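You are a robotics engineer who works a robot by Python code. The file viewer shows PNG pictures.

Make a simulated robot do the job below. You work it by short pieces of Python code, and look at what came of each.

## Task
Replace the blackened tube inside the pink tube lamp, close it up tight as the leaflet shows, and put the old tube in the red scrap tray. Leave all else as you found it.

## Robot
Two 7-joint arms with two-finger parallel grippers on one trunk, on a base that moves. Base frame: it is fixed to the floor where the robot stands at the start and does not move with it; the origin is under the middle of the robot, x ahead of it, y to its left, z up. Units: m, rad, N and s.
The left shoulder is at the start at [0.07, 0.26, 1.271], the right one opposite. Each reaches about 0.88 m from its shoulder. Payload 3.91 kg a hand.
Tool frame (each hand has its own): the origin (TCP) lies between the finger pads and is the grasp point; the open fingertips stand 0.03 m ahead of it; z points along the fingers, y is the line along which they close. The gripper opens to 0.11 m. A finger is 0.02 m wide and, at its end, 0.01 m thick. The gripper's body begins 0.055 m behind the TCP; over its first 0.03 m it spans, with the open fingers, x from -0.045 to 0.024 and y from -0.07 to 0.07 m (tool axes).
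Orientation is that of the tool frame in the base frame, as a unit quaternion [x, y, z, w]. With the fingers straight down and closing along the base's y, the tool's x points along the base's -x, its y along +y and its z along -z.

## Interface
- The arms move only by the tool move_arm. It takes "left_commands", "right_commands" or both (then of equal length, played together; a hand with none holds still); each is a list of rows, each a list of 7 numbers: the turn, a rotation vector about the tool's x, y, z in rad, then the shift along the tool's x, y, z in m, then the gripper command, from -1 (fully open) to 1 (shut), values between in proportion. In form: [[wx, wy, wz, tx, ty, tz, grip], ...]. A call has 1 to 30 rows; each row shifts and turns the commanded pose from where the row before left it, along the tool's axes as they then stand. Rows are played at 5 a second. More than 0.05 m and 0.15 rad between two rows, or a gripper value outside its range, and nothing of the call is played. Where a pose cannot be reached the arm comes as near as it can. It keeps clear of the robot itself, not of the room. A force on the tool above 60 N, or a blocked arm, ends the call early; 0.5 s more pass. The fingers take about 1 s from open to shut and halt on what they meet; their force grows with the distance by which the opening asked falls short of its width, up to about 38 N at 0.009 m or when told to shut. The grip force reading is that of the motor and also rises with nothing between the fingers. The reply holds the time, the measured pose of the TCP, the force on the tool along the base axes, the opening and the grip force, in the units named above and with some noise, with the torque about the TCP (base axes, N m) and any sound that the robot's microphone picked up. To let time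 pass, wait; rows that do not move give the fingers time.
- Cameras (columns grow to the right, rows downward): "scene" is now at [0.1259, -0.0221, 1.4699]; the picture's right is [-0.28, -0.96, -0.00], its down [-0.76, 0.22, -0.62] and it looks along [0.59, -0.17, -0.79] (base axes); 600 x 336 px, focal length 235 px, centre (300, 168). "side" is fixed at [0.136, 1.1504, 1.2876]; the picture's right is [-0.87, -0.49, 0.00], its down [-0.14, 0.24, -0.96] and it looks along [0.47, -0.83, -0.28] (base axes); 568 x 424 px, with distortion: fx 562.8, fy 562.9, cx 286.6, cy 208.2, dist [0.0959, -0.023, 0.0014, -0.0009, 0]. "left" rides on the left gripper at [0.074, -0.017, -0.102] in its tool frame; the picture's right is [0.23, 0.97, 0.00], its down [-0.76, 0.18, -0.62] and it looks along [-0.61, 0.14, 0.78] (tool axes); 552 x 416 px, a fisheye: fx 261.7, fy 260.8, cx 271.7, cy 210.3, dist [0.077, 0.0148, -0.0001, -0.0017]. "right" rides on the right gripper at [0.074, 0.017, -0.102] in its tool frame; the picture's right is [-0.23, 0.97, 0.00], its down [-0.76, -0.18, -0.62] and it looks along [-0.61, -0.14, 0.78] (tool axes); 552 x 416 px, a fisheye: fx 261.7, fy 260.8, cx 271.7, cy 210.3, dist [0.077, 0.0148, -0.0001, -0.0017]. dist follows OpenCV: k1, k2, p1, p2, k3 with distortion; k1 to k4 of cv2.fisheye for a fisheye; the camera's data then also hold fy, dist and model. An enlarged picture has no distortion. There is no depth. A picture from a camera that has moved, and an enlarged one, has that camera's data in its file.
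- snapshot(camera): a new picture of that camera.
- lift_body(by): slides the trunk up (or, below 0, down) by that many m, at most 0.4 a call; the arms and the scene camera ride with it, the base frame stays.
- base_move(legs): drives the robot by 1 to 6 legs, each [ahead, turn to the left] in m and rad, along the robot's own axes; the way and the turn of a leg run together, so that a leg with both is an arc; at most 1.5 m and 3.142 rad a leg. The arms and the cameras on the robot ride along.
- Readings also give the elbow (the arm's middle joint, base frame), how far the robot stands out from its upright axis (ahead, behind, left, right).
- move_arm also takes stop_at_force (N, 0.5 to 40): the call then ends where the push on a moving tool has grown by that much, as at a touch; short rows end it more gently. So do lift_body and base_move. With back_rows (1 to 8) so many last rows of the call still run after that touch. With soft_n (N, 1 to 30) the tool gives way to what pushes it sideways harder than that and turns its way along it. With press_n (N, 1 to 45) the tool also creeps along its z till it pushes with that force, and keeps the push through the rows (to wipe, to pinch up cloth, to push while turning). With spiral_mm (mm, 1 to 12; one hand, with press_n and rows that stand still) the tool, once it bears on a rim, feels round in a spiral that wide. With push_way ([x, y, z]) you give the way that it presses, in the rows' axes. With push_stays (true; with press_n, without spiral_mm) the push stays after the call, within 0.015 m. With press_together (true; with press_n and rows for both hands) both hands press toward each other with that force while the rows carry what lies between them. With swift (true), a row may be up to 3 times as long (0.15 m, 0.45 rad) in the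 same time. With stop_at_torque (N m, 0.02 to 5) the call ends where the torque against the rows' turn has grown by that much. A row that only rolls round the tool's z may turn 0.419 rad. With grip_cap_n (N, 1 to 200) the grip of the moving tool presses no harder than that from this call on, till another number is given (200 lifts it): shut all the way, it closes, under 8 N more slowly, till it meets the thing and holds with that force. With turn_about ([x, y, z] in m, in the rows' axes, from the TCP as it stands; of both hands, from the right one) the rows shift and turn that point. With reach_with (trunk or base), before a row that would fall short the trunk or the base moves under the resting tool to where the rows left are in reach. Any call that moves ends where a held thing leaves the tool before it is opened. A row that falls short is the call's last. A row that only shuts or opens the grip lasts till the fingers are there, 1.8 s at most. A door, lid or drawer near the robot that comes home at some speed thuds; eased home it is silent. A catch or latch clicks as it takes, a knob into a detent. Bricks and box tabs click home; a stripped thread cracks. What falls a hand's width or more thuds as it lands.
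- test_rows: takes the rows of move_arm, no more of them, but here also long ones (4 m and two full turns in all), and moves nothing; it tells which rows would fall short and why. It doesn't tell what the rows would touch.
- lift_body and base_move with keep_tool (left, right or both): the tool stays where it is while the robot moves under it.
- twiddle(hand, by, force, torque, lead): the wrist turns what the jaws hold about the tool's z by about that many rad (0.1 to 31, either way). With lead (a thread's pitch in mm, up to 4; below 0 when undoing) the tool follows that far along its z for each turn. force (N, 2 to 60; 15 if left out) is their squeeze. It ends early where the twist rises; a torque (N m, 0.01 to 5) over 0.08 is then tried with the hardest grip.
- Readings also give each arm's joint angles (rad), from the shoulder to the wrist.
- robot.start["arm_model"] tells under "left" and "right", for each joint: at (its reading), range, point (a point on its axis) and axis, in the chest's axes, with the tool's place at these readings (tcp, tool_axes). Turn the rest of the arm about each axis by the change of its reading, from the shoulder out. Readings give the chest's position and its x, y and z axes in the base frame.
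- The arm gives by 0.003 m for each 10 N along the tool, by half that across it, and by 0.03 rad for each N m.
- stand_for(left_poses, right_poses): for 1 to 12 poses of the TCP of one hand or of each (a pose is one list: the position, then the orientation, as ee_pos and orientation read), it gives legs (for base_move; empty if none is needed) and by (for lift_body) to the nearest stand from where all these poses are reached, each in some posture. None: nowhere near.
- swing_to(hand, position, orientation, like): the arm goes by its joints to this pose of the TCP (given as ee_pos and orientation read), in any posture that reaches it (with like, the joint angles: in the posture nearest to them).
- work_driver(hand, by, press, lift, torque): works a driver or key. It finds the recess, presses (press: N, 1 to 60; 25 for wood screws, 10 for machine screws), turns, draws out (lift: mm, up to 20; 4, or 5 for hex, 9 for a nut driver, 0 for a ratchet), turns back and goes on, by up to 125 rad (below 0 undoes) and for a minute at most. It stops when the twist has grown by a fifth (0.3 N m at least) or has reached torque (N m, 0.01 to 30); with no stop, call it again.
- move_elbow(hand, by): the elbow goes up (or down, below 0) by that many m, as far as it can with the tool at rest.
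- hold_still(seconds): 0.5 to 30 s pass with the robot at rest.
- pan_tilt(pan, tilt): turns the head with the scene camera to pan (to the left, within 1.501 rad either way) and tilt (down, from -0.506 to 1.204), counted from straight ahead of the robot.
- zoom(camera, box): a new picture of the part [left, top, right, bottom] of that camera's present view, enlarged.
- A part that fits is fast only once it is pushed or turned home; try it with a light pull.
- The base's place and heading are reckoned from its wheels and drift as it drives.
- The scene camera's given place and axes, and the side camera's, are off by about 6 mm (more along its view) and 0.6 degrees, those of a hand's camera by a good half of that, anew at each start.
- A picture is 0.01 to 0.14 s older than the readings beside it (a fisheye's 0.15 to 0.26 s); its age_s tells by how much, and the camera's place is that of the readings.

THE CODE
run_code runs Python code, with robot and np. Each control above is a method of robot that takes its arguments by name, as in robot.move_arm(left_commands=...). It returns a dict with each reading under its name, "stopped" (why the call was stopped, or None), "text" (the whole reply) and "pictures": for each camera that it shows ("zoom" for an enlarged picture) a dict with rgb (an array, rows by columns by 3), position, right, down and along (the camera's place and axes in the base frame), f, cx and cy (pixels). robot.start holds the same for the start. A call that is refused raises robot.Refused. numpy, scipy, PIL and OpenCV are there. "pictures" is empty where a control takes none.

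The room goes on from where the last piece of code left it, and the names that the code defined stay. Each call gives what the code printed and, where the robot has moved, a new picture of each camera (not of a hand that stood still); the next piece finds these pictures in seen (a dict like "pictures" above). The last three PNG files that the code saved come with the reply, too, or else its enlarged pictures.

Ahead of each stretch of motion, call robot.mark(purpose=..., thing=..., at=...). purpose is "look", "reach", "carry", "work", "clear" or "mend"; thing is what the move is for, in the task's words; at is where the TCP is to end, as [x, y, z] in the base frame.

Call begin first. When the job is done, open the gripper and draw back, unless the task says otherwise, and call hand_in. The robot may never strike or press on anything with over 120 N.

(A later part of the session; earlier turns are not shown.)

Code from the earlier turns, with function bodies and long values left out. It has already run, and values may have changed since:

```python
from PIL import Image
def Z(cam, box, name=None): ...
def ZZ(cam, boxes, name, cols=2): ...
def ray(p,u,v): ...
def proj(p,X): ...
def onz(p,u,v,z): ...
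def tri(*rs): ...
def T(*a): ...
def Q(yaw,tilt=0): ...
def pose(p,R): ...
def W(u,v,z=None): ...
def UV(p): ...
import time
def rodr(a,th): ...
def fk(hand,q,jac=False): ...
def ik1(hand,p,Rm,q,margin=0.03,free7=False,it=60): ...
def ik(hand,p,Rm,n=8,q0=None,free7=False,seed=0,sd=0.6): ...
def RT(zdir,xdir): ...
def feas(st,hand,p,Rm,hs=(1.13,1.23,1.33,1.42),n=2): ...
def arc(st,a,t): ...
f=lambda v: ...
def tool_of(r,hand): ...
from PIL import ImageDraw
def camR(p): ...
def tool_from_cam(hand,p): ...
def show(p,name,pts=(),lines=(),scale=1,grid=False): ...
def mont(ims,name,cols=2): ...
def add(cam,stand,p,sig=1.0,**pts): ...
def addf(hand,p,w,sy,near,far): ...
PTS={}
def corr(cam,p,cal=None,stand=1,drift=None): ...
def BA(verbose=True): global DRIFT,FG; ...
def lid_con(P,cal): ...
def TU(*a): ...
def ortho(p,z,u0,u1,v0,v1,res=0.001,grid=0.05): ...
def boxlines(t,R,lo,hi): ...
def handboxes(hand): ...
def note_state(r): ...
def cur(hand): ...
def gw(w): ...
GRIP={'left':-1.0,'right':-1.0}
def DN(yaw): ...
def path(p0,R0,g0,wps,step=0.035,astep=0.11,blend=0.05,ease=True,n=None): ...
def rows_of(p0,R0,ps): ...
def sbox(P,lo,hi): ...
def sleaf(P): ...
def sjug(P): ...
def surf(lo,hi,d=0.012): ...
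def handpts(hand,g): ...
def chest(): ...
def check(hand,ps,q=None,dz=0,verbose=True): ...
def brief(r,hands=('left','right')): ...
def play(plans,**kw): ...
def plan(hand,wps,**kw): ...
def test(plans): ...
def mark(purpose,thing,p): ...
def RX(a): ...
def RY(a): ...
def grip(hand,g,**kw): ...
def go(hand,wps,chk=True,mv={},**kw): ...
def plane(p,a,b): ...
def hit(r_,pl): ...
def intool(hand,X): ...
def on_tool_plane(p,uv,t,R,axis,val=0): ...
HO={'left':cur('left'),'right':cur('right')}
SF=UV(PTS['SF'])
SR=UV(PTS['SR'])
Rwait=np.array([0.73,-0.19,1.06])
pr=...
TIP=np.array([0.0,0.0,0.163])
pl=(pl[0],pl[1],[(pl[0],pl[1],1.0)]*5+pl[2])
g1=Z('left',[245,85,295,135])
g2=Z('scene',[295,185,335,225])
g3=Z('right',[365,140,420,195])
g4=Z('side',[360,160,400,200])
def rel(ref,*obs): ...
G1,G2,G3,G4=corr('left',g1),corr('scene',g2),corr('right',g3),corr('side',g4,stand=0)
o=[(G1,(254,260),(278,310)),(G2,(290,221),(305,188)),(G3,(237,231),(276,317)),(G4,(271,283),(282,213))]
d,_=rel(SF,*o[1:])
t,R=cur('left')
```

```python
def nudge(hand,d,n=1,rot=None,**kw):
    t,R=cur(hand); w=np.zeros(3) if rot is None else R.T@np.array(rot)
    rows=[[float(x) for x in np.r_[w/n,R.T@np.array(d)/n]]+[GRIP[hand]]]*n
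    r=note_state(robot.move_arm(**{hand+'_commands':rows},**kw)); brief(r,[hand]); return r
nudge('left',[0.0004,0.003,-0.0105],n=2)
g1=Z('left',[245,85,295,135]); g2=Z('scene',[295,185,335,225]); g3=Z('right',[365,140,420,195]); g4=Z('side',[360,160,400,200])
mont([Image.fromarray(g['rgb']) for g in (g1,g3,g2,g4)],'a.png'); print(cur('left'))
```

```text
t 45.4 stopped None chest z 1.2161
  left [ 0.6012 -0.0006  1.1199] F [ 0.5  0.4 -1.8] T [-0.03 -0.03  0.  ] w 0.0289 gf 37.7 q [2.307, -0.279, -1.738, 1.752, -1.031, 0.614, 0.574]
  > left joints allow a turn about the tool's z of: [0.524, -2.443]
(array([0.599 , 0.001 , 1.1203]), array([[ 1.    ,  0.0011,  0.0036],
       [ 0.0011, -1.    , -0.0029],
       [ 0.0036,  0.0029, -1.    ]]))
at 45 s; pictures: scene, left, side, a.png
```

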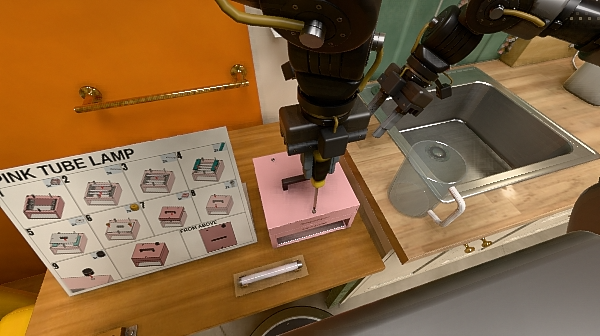

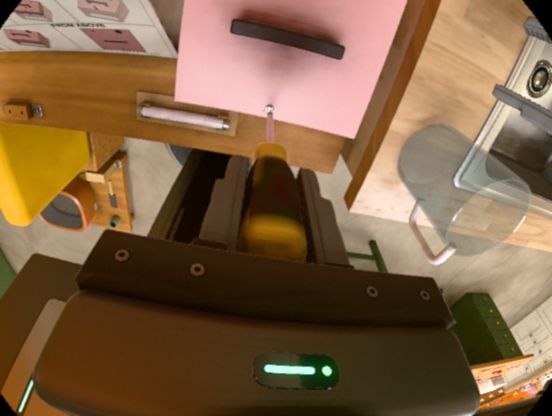

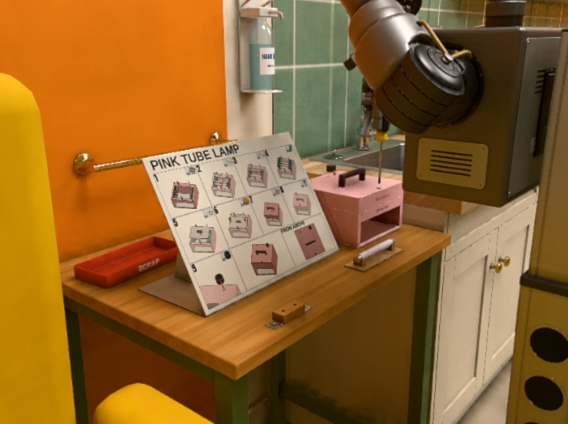

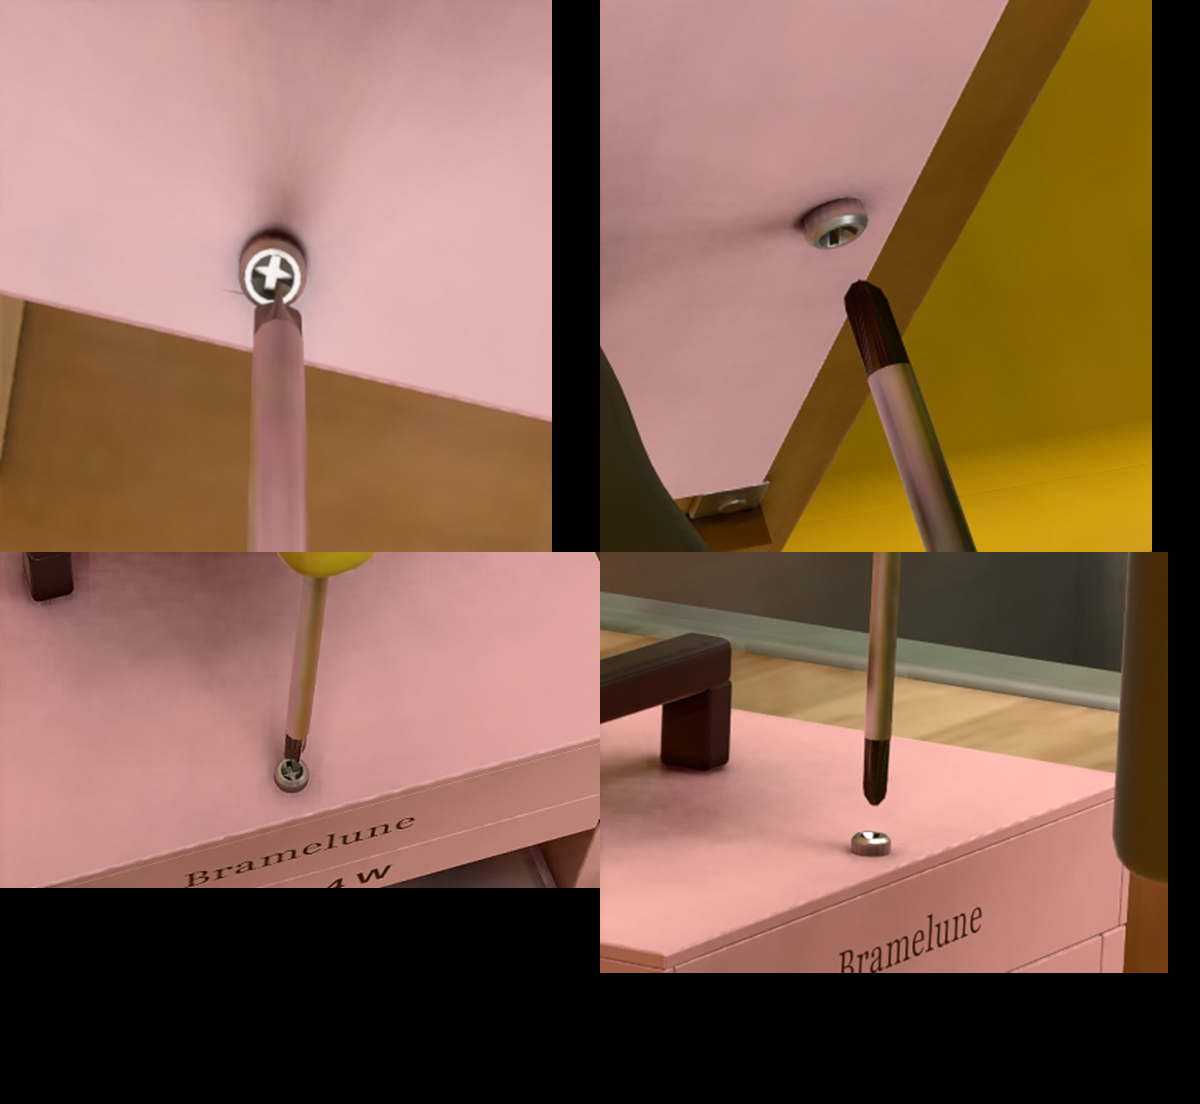

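```python
FS0=cur('left')
mark('work','front screw of the lamp',FS0[0]+[0,0,-0.006])
r=note_state(robot.work_driver(hand='left',by=-30,press=12,lift=4)); brief(r,['left']); print(cur('left'))
def four(b1_,b2_,b3_,b4_,name='a.png'):
    g=[Z('left',b1_),Z('right',b3_),Z('scene',b2_),Z('side',b4_)]
    mont([Image.fromarray(x['rgb']) for x in g],name)
    return corr('left',g[0]),corr('scene',g[2]),corr('right',g[1]),corr('side',g[3],stand=0)
G1,G2,G3,G4=four([245,85,295,135],[295,185,335,225],[365,140,420,195],[360,160,400,200])
```

```text
t 103.8 stopped None chest z 1.2161
  left [0.6    0.0003 1.1175] F [-0.4  0.8 -0.5] T [-0.03  0.    0.01] w 0.0286 gf 38.3 q [2.142, -0.286, -1.555, 1.705, -1.34, 0.518, 2.372]
  > turned: -5.288
(array([ 0.598 , -0.0003,  1.1177]), array([[-0.3126,  0.9499,  0.0031],
       [ 0.9498,  0.3126,  0.0087],
       [ 0.0073,  0.0057, -1.    ]]))
at 104 s; pictures: scene, left, side, a.png
```

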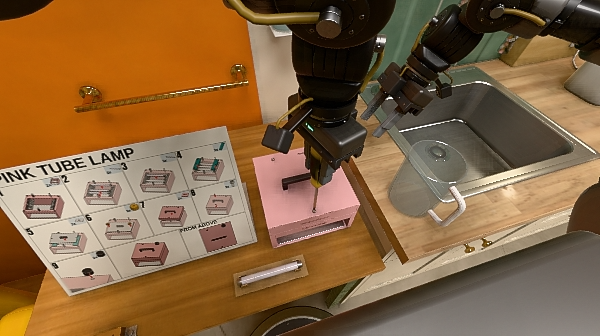

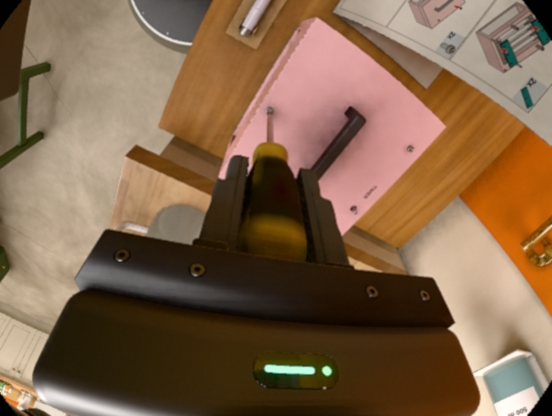

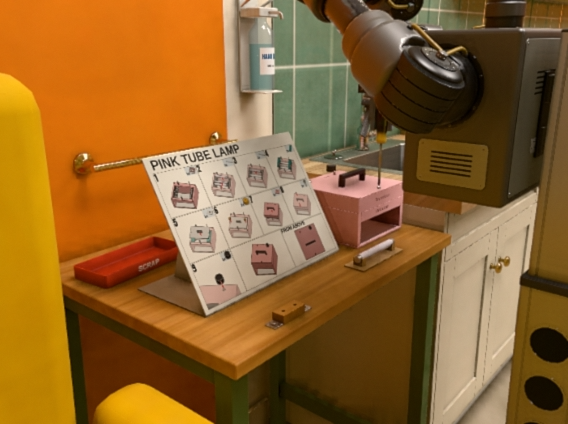

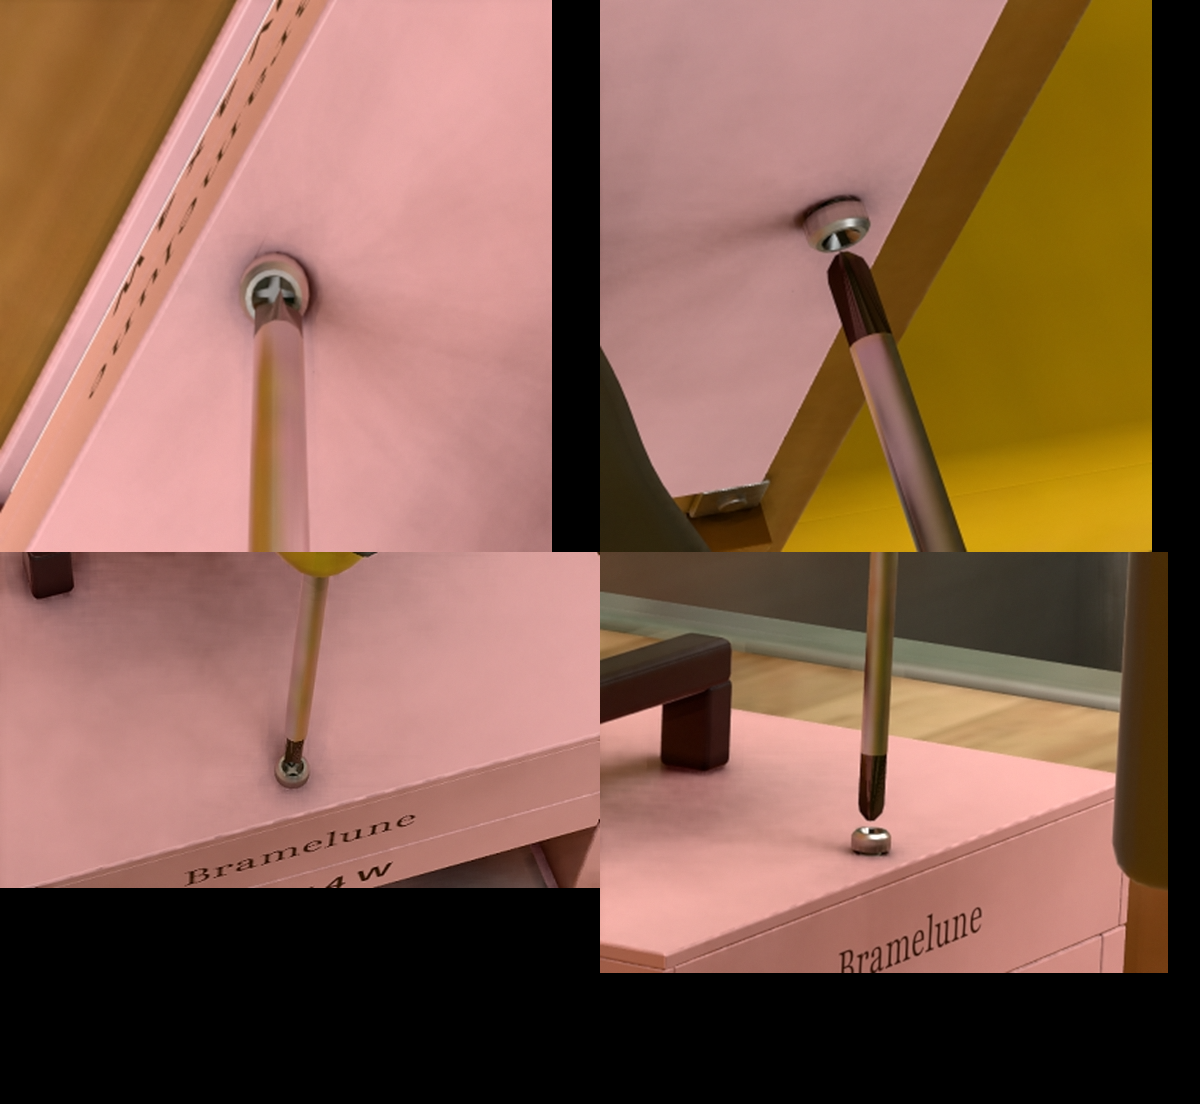

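```python
t0=time.time()
r=note_state(robot.work_driver(hand='left',by=-35,press=10,lift=4)); brief(r,['left']); print(cur('left'),time.time()-t0)
G1,G2,G3,G4=four([245,85,295,135],[295,185,335,225],[365,140,420,195],[360,160,400,200])
```

```text
t 150.6 stopped None chest z 1.2148
  left [ 0.6013 -0.0006  1.1182] F [-0.  -0.3 -0.7] T [ 0.   -0.01 -0.05] w 0.0286 gf 37.9 q [2.169, -0.284, -1.58, 1.703, -1.304, 0.543, 1.962]
  > turned: -9.687
(array([0.5985, 0.0003, 1.119 ]), array([[ 0.0921,  0.9957,  0.0032],
       [ 0.9957, -0.0921,  0.0101],
       [ 0.0103,  0.0022, -0.9999]])) 111.71081161499023
at 151 s; pictures: scene, left, side, a.png
```

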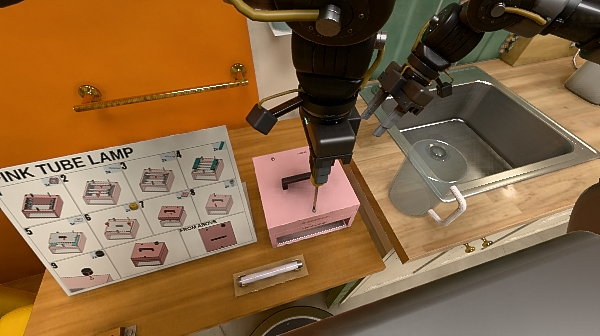

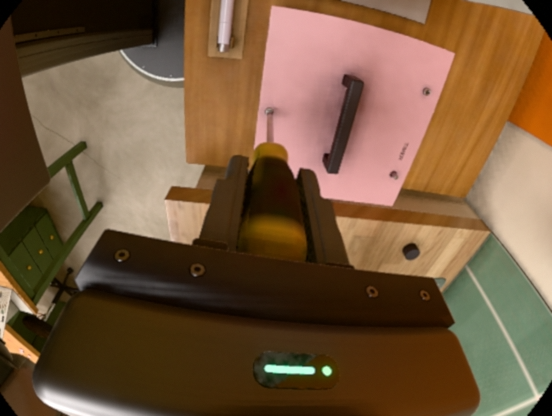

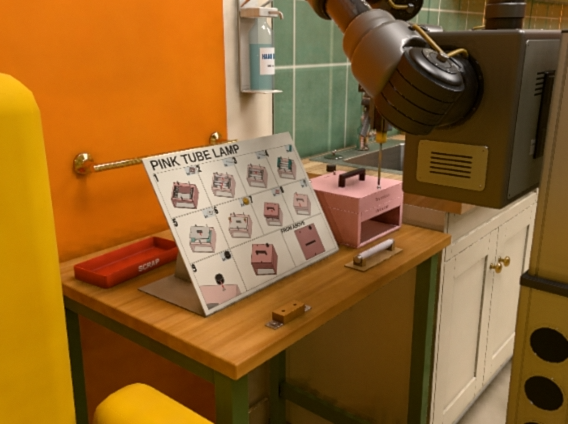

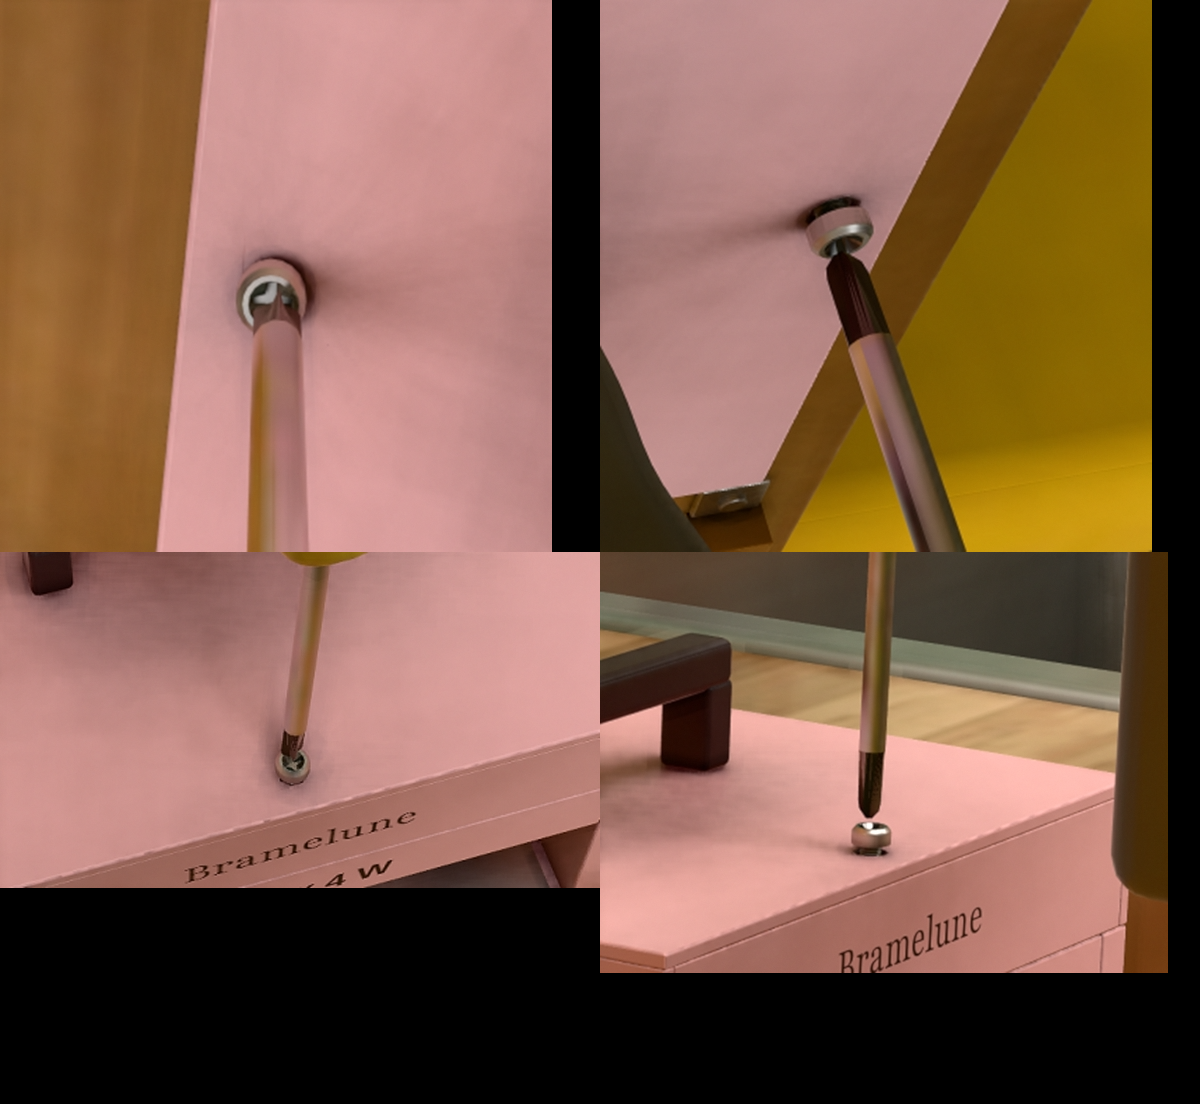

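```python
print([np.round(proj(p,W(*SF)),0) for p in (G1,G2,G3,G4)])
# lid point under the screw as the reference
LF=np.array([SF[0],SF[1],0.9462])
def tiprel(G2,G3,G4,ref,refpx,tippx):
    return rel(ref,(G3,refpx[0],tippx[0]),(G4,refpx[1],tippx[1]))
d,e=tiprel(G2,G3,G4,LF,[(237,231),(271,283)],[(241,254),(270,266)]); print('tip',d,e)
dh,e=tiprel(G2,G3,G4,LF,[(237,231),(271,283)],[(242,240),(271,275)]); print('head',dh,e)
t,R=cur('left'); TA=(t,R,LF+d); print('tip in tool',R.T@(LF+d-t))
rows=[[0,0,0,0,0,-0.002,1]]+[[0,0,0.39,0,0,0,1]]*10
print(robot.test_rows(left_commands=rows+[[0,0,-0.39,0,0,0,1]]*12)['text'])
r=note_state(robot.move_arm(left_commands=rows)); brief(r,['left']); print(cur('left'))
G1,G2,G3,G4=four([245,85,295,135],[295,185,335,225],[365,140,420,195],[360,160,400,200])
```

```text
[array([291., 292.]), array([290., 214.]), array([242., 230.]), array([272., 288.])]
tip [0.0005 0.0001 0.004 ] [0.0, 0.0]
head [-0.     -0.0001  0.0018] [0.0002, 0.0002]
tip in tool [-0.0027  0.0017  0.1688]
every row is in reach
t 153.2 stopped None chest z 1.2145
  left [0.6023 0.0004 1.1205] F [ 0.3 -0.7 -0.4] T [-0.03  0.   -0.02] w 0.0286 gf 37.6 q [2.346, -0.283, -1.768, 1.747, -0.986, 0.648, -1.836]
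  > left joints allow a turn about the tool's z of: [0.175, -4.887]
(array([0.6003, 0.0005, 1.1218]), array([[-0.7484, -0.6633,  0.001 ],
       [-0.6632,  0.7484,  0.0049],
       [-0.004 ,  0.003 , -1.    ]]))
at 153 s; pictures: scene, left, side, a.png
```

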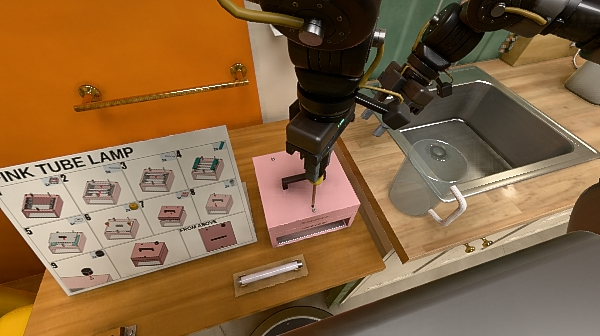

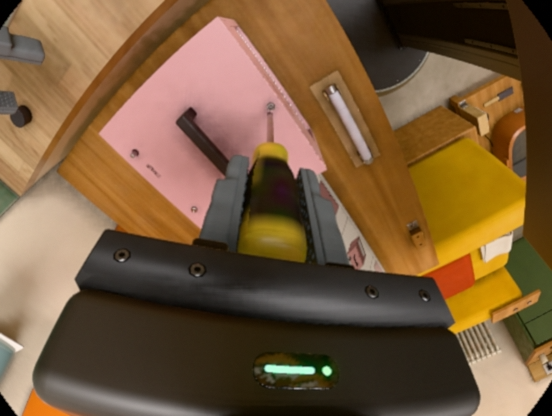

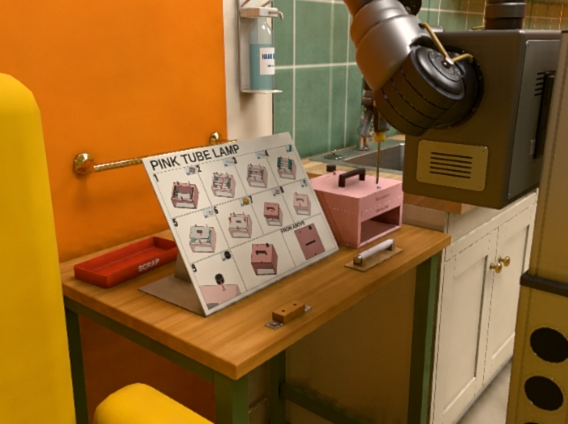

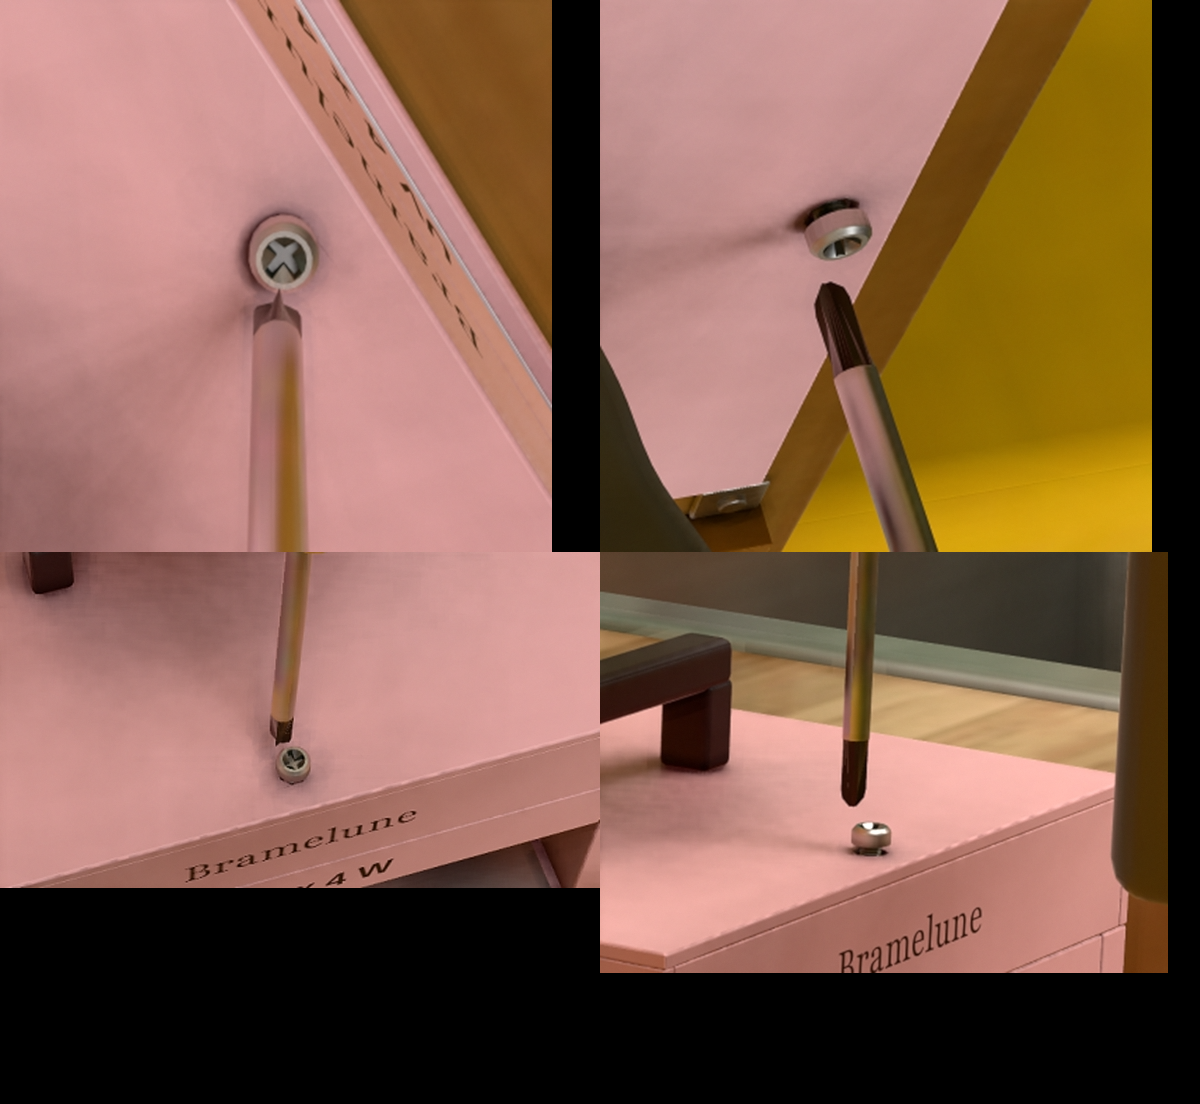

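```python
d,e=tiprel(G2,G3,G4,LF,[(237,231),(271,283)],[(227,283),(253,254)]); print('tip',d,e, rel(LF,(G3,(237,231),(227,283)),(G4,(271,283),(253,254)),(G2,(291,217),(281,190))))
t,R=cur('left'); TB=(t,R,LF+d); print('tip in tool',R.T@(LF+d-t))
M=TB[1]-TA[1]; rhs=(TB[2]-TB[0])-(TA[2]-TA[0])-M[:,2]*0.169
exy=np.linalg.solve(M[:2,:2],rhs[:2]); print('offset from the roll axis',exy)
# same, if the arm's axis stayed where it was commanded
rhs2=(TB[2]-TA[2]); print(np.linalg.solve(M[:2,:2],rhs2[:2]))
```

```text
tip [0.0029 0.0032 0.007 ] [0.0003, 0.0003] (array([0.0038, 0.0018, 0.0073]), [0.0008, 0.0007, 0.0007])
tip in tool [-0.0024 -0.0009  0.1687]
offset from the roll axis [-0.002   0.0005]
[-0.0021 -0.0004]
at 153 s; pictures: none, as the robot has not moved
```

```python
TIP=np.array([-0.0022,0.0,0.169])
def tipnow():
    t,R=cur('left'); return t+R@TIP
nudge('left',[-0.0033,-0.0024,-0.0055],n=2)
print('tip',tipnow()-LF)
def stroke(ang,press=8,n=12,**kw):
    r=note_state(robot.move_arm(left_commands=[[0,0,0,0,0,0,1]]+[[0,0,ang/n,0,0,0,1]]*n,press_n=press,turn_about=list(map(float,TIP)),**kw)); brief(r,['left']); return r
r=stroke(-4.712); print('tip',tipnow()-LF)
G1,G2,G3,G4=four([245,85,295,135],[295,185,335,225],[365,140,420,195],[360,160,400,200])
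```

```text
t 154.0 stopped None chest z 1.2146
  left [ 0.5986 -0.0012  1.1174] F [-0.5  1.3  3.4] T [ 0.11 -0.12 -0.03] w 0.0286 gf 38.0 q [2.34, -0.293, -1.768, 1.752, -0.986, 0.635, -1.827]
  > left joints allow a turn about the tool's z of: [0.0, -4.887]
tip [0.0006 0.0034 0.0034]
t 157.4 stopped None chest z 1.2145
  left [0.5982 0.0009 1.1129] F [ 0.8 -1.1  8.4] T [-0.04 -0.1   0.01] w 0.0286 gf 37.7 q [2.047, -0.29, -1.454, 1.703, -1.482, 0.438, 2.763]
  > left joints allow a turn about the tool's z of: [3.491, -0.175]
tip [-0.0011  0.0009 -0.0017]
at 157 s; pictures: scene, left, side, a.png
```

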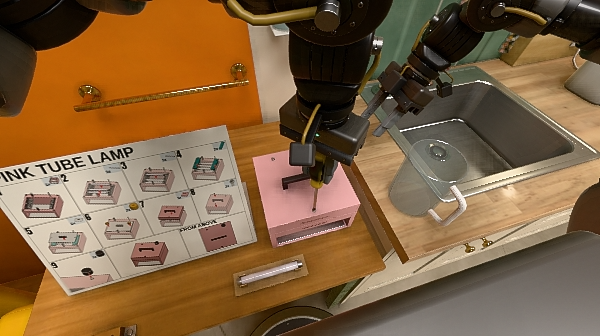

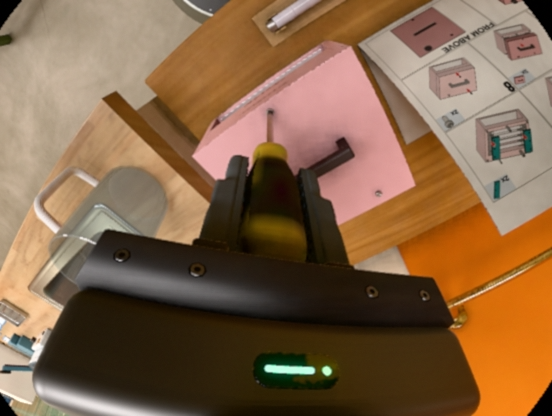

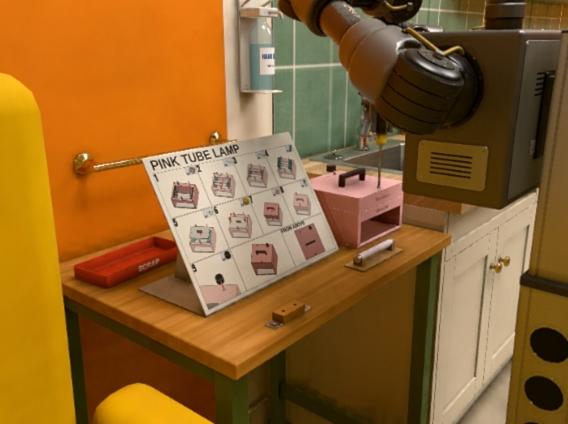

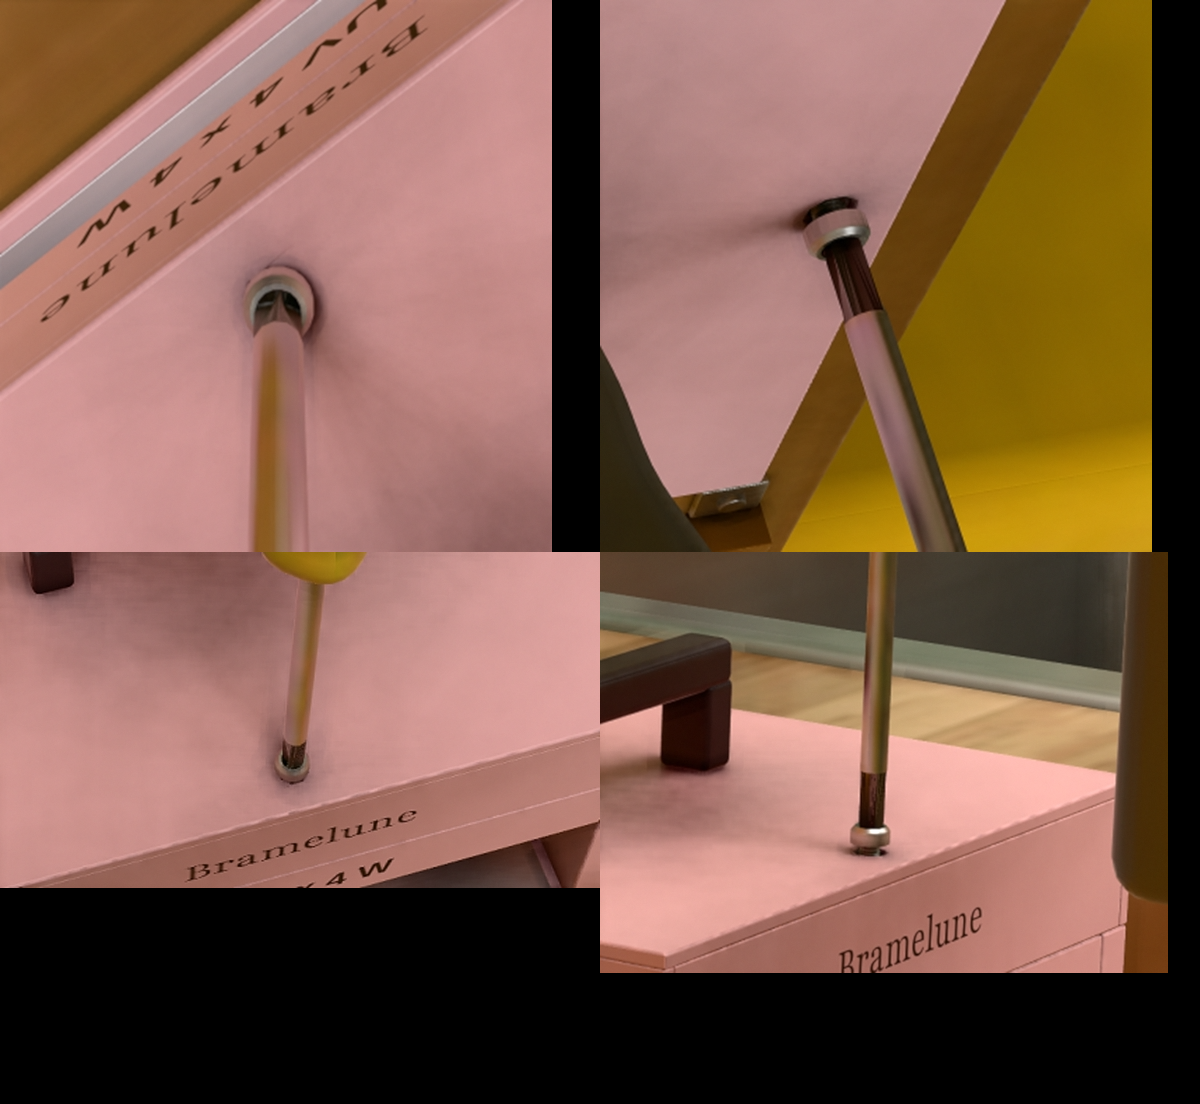

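```python
def back(ang,up=0.007,n=12,down=0.003):
    rows=[[0,0,0,0,0,-up,1],[0,0,0,0,0,0,1]]+[[0,0,ang/n,0,0,0,1]]*n+([[0,0,0,0,0,down,1]] if down else [])
    r=note_state(robot.move_arm(left_commands=rows,turn_about=list(map(float,TIP)))); brief(r,['left']); return r
def big(cam,box,k=2):
    p=Z(cam,box); return p,Image.fromarray(p['rgb'])
pA,iA=big('side',[371,178,387,194]); pB,iB=big('right',[380,152,398,170])
back(4.712,up=0.008,down=0); print('tip',tipnow()-LF)
pC,iC=big('side',[371,178,387,194]); pD,iD=big('right',[380,152,398,170]); pE,iE=big('left',[260,98,280,118])
mont([iA,iB,iE,iC,iD],'a.png',3)
```

```text
t 160.7 stopped None chest z 1.2135
  left [ 0.5991 -0.0014  1.1175] F [ 0.2 -0.4 -1.6] T [ 0.03 -0.01  0.04] w 0.0286 gf 38.0 q [2.328, -0.288, -1.745, 1.749, -1.016, 0.63, -1.84]
  > left joints allow a turn about the tool's z of: [0.175, -4.887]
tip [0.0007 0.0027 0.0026]
at 161 s; pictures: scene, left, side, a.png
```

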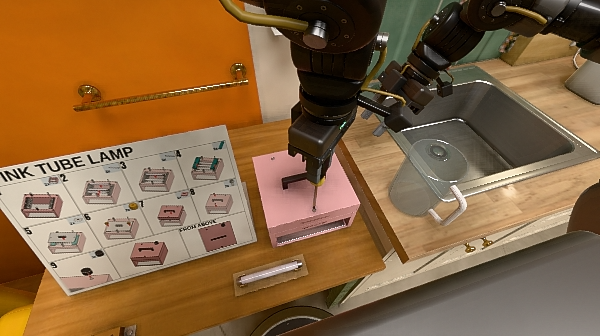

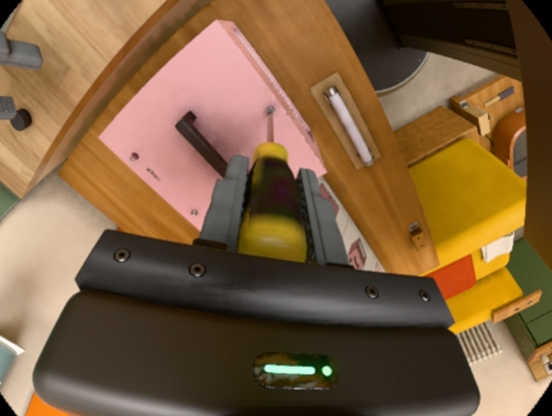

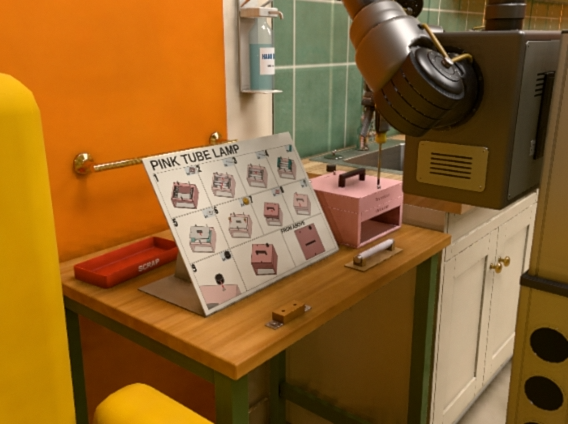

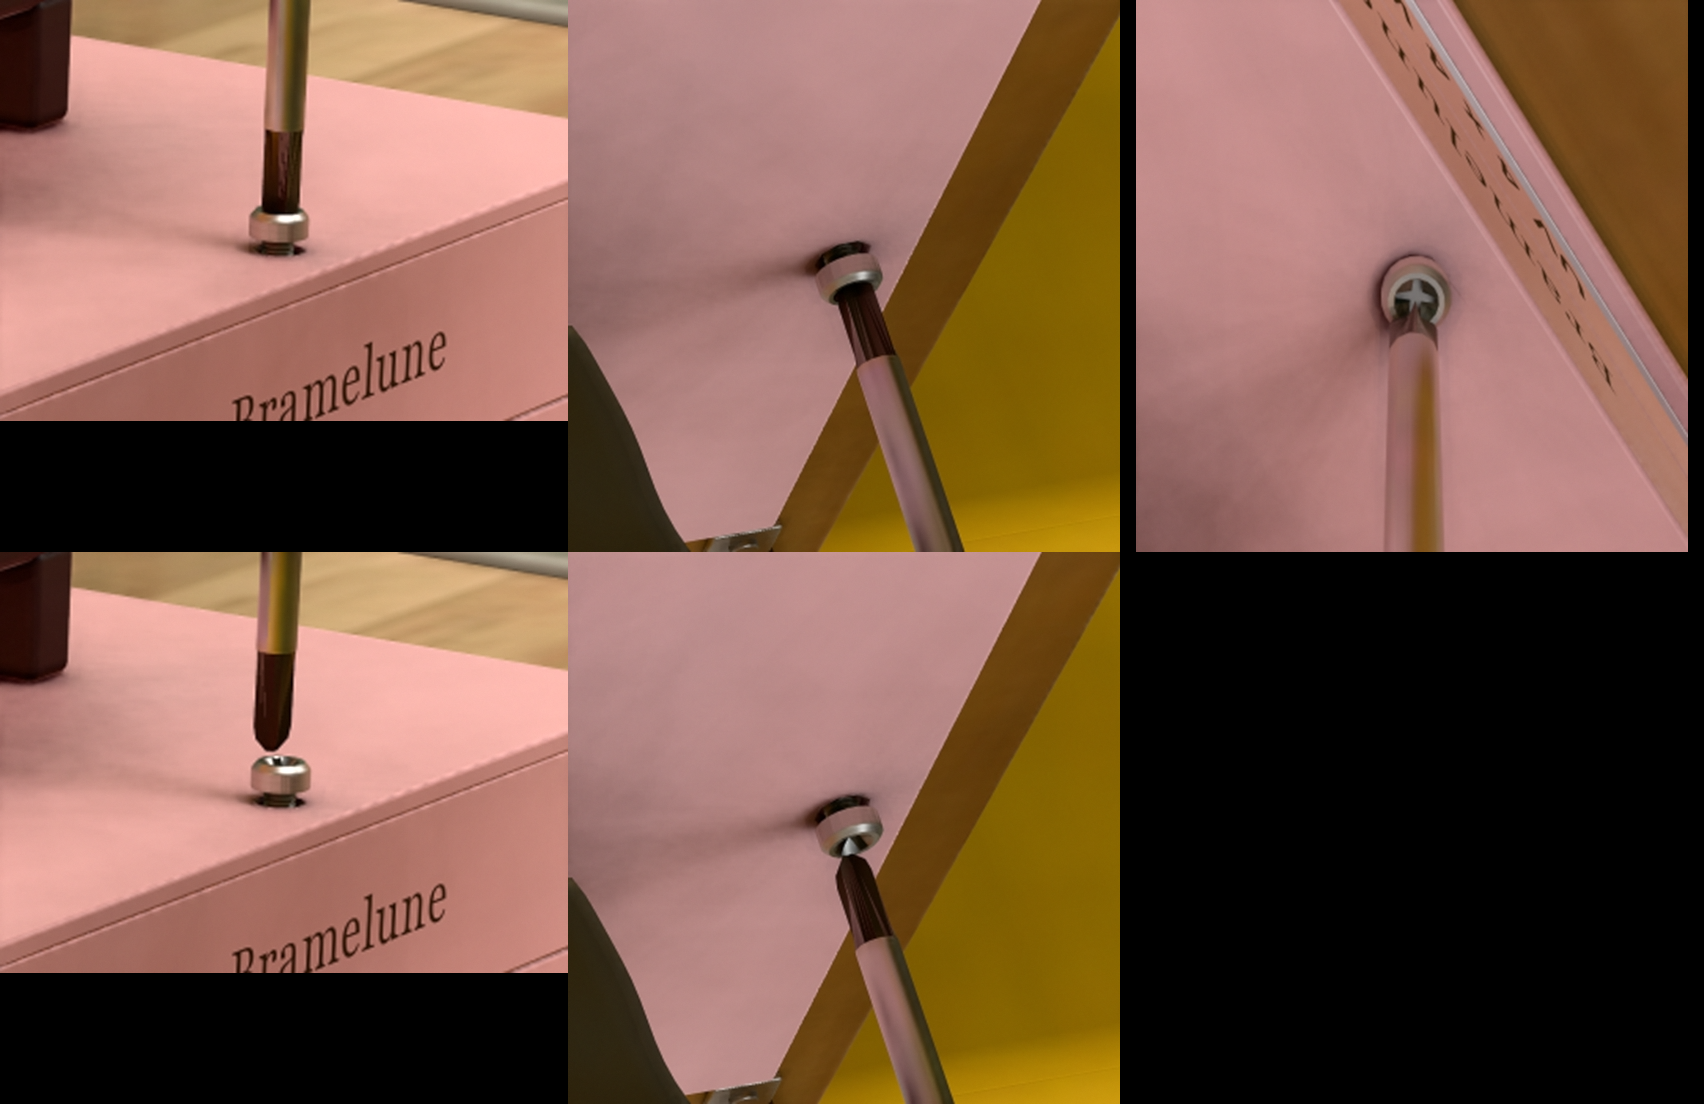

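```python
import glob,os
fs=sorted(glob.glob('*zoom*.png'),key=os.path.getmtime); print(len(fs),fs[-22:])
p=Z('side',[360,160,400,200]); now=p['rgb']
sel=[f for f in fs if Image.open(f).size==(568,421)][-9:]
ims=[]
for f in sel:
    ims.append(Image.open(f).convert('RGB').crop((231,240,311,320)).resize((320,320),Image.BICUBIC))
ims.append(Image.fromarray(now).crop((231,240,311,320)).resize((320,320),Image.BICUBIC))
for im in ims:
    d=ImageDraw.Draw(im)
    for yy in range(100,280,20): d.line([0,yy,40,yy],fill=(0,255,0)); d.line([280,yy,320,yy],fill=(0,255,0))
print(sel); mont(ims,'a.png',5)
```

```text
0 []
[]
at 161 s; pictures: a.png
```

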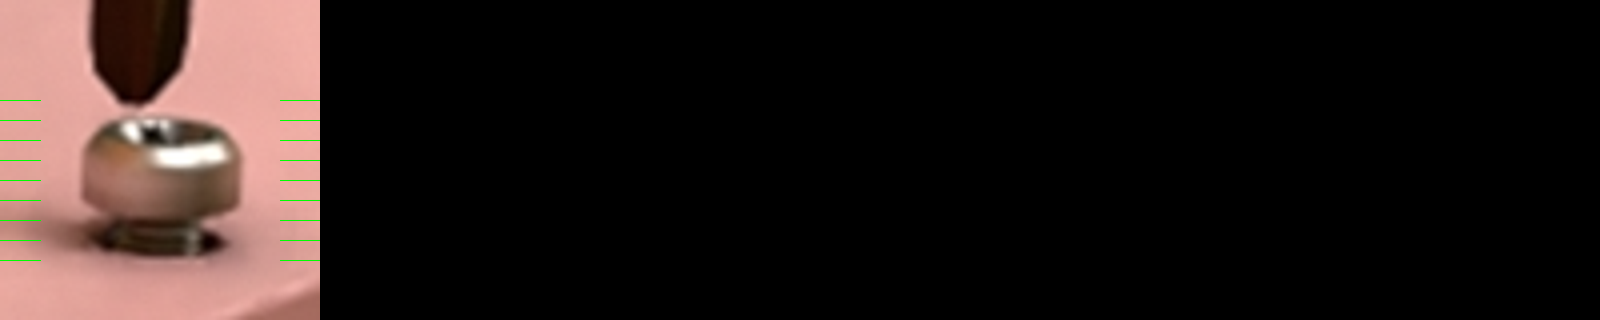

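```python
HIST=[]
def headshot(box=[360,160,400,200],crop=(241,240,301,320)):
    p=Z('side',box); im=Image.fromarray(p['rgb']).crop(crop); im=im.resize((im.size[0]*4,im.size[1]*4),Image.BICUBIC)
    d=ImageDraw.Draw(im)
    for yy in range(20,320,20): d.line([0,yy,25,yy],fill=(0,255,0)); d.line([215,yy,240,yy],fill=(0,255,0))
    HIST.append(im)
headshot()
for k in range(2):
    stroke(-4.712); print('pressed tip',tipnow()-LF)
    back(4.712,up=0.009,down=0); print('free tip',tipnow()-LF); headshot()
mont(HIST,'a.png',6)
```

```text
t 164.0 stopped None chest z 1.2123
  left [0.5975 0.0001 1.1139] F [-0.5  0.3  8.3] T [-0.06  0.06 -0.01] w 0.0286 gf 38.2 q [2.053, -0.293, -1.457, 1.693, -1.48, 0.447, 2.754]
  > left joints allow a turn about the tool's z of: [3.491, -0.175]
pressed tip [-0.002   0.0007 -0.0002]
t 167.3 stopped None chest z 1.2125
  left [ 0.5995 -0.0038  1.1186] F [-0.1 -0.5 -0.7] T [0.02 0.   0.  ] w 0.0286 gf 38.2 q [2.335, -0.288, -1.756, 1.747, -1.004, 0.637, -1.841]
  > left joints allow a turn about the tool's z of: [0.0, -4.887]
free tip [0.0016 0.0011 0.0044]
t 170.5 stopped None chest z 1.2125
  left [ 0.5998 -0.0004  1.1142] F [-1.2 -0.9  5.2] T [-0.04  0.15  0.  ] w 0.0286 gf 38.3 q [2.046, -0.286, -1.457, 1.686, -1.482, 0.45, 2.747]
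  > left joints allow a turn about the tool's z of: [3.491, -0.175]
pressed tip [-0.0003  0.0003 -0.0016]
t 173.8 stopped None chest z 1.2124
  left [ 0.5989 -0.0016  1.1207] F [ 0.6  0.3 -0.8] T [-0.    0.02 -0.02] w 0.0286 gf 38.5 q [2.339, -0.286, -1.751, 1.749, -1.005, 0.637, -1.838]
  > left joints allow a turn about the tool's z of: [0.0, -4.887]
free tip [0.0005 0.0023 0.0066]
at 174 s; pictures: scene, side, a.png
```

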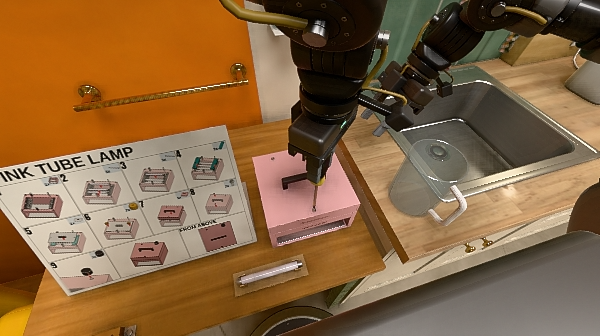

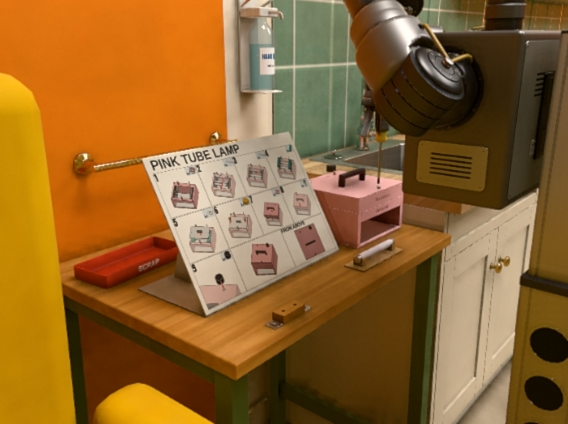

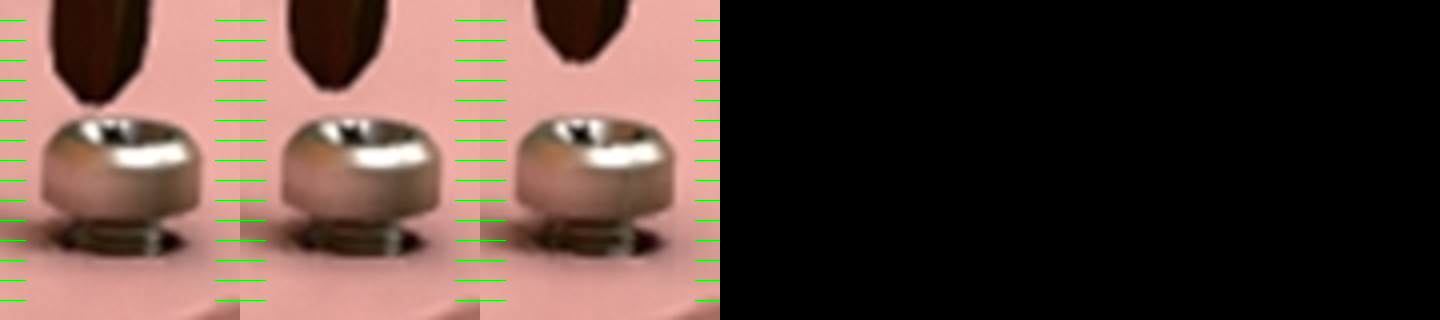

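```python
t,R=cur('left'); yaw_now=np.degrees(np.arctan2(-R[1,0],-R[0,0])); print(yaw_now)
LR=np.array([SR[0],SR[1],0.9462])
Rn=DN(yaw_now+30)
tgt=LR+[0,0,0.010]-Rn@TIP
mark('reach','rear screw of the lamp',tgt)
p=plan('left',[(t+[0.005,0,0.055],None,None,0.035),(tgt+[-0.005,0,0.05],Rn,None,0.035),(tgt,Rn)],step=0.03)
check('left',p[2]); print([np.round(pp+R_@TIP,3) for pp,R_,g in p[2]])
r=play({'left':p}); print(cur('left'),tipnow()-LR)
def boxat(cam,X,half):
    pic=robot.snapshot(camera=cam)['pictures'][cam]; u,v=proj(corr(cam,pic,stand=0 if cam=='side' else 1),W(*X)); return [int(u-half),int(v-half),int(u+half),int(v+half)]
BX=[boxat(cam,LR+[0,0,0.005],h) for cam,h in (('left',25),('scene',20),('right',27),('side',20))]; print(BX)
G1,G2,G3,G4=four(*BX)
```

```text
41.27019430399352
left 11 rows; ik fails [] q end [ 2.23 -0.24 -2.05  1.3  -1.1   0.79 -1.89] elbow [0.617 0.259 1.423] near {}
[array([0.601, 0.001, 0.962]), array([0.603, 0.001, 0.983]), array([0.618, 0.006, 1.004]), array([0.644, 0.014, 1.007]), array([0.669, 0.023, 1.007]), array([0.695, 0.031, 1.007]), array([0.721, 0.04 , 1.007]), array([0.747, 0.048, 1.004]), array([0.765, 0.054, 0.986]), array([0.767, 0.054, 0.966]), array([0.768, 0.054, 0.956])]
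t 176.6 stopped None chest z 1.2124
  left [0.7712 0.0485 1.1229] F [-0.6  0.3 -0.7] T [-0.02  0.03  0.02] w 0.0286 gf 38.3 q [2.231, -0.262, -2.073, 1.276, -1.094, 0.803, -1.902]
  > left joints allow a turn about the tool's z of: [1.222, -5.061]
(array([0.7705, 0.0491, 1.1234]), array([[-0.3223, -0.9466, -0.0028],
       [-0.9466,  0.3223,  0.0061],
       [-0.0049,  0.0046, -1.    ]])) [ 0.0026 -0.0016  0.0083]
[[248, 86, 298, 136], [252, 137, 292, 177], [244, 175, 298, 229], [289, 159, 329, 199]]
at 177 s; pictures: scene, left, side, a.png
```

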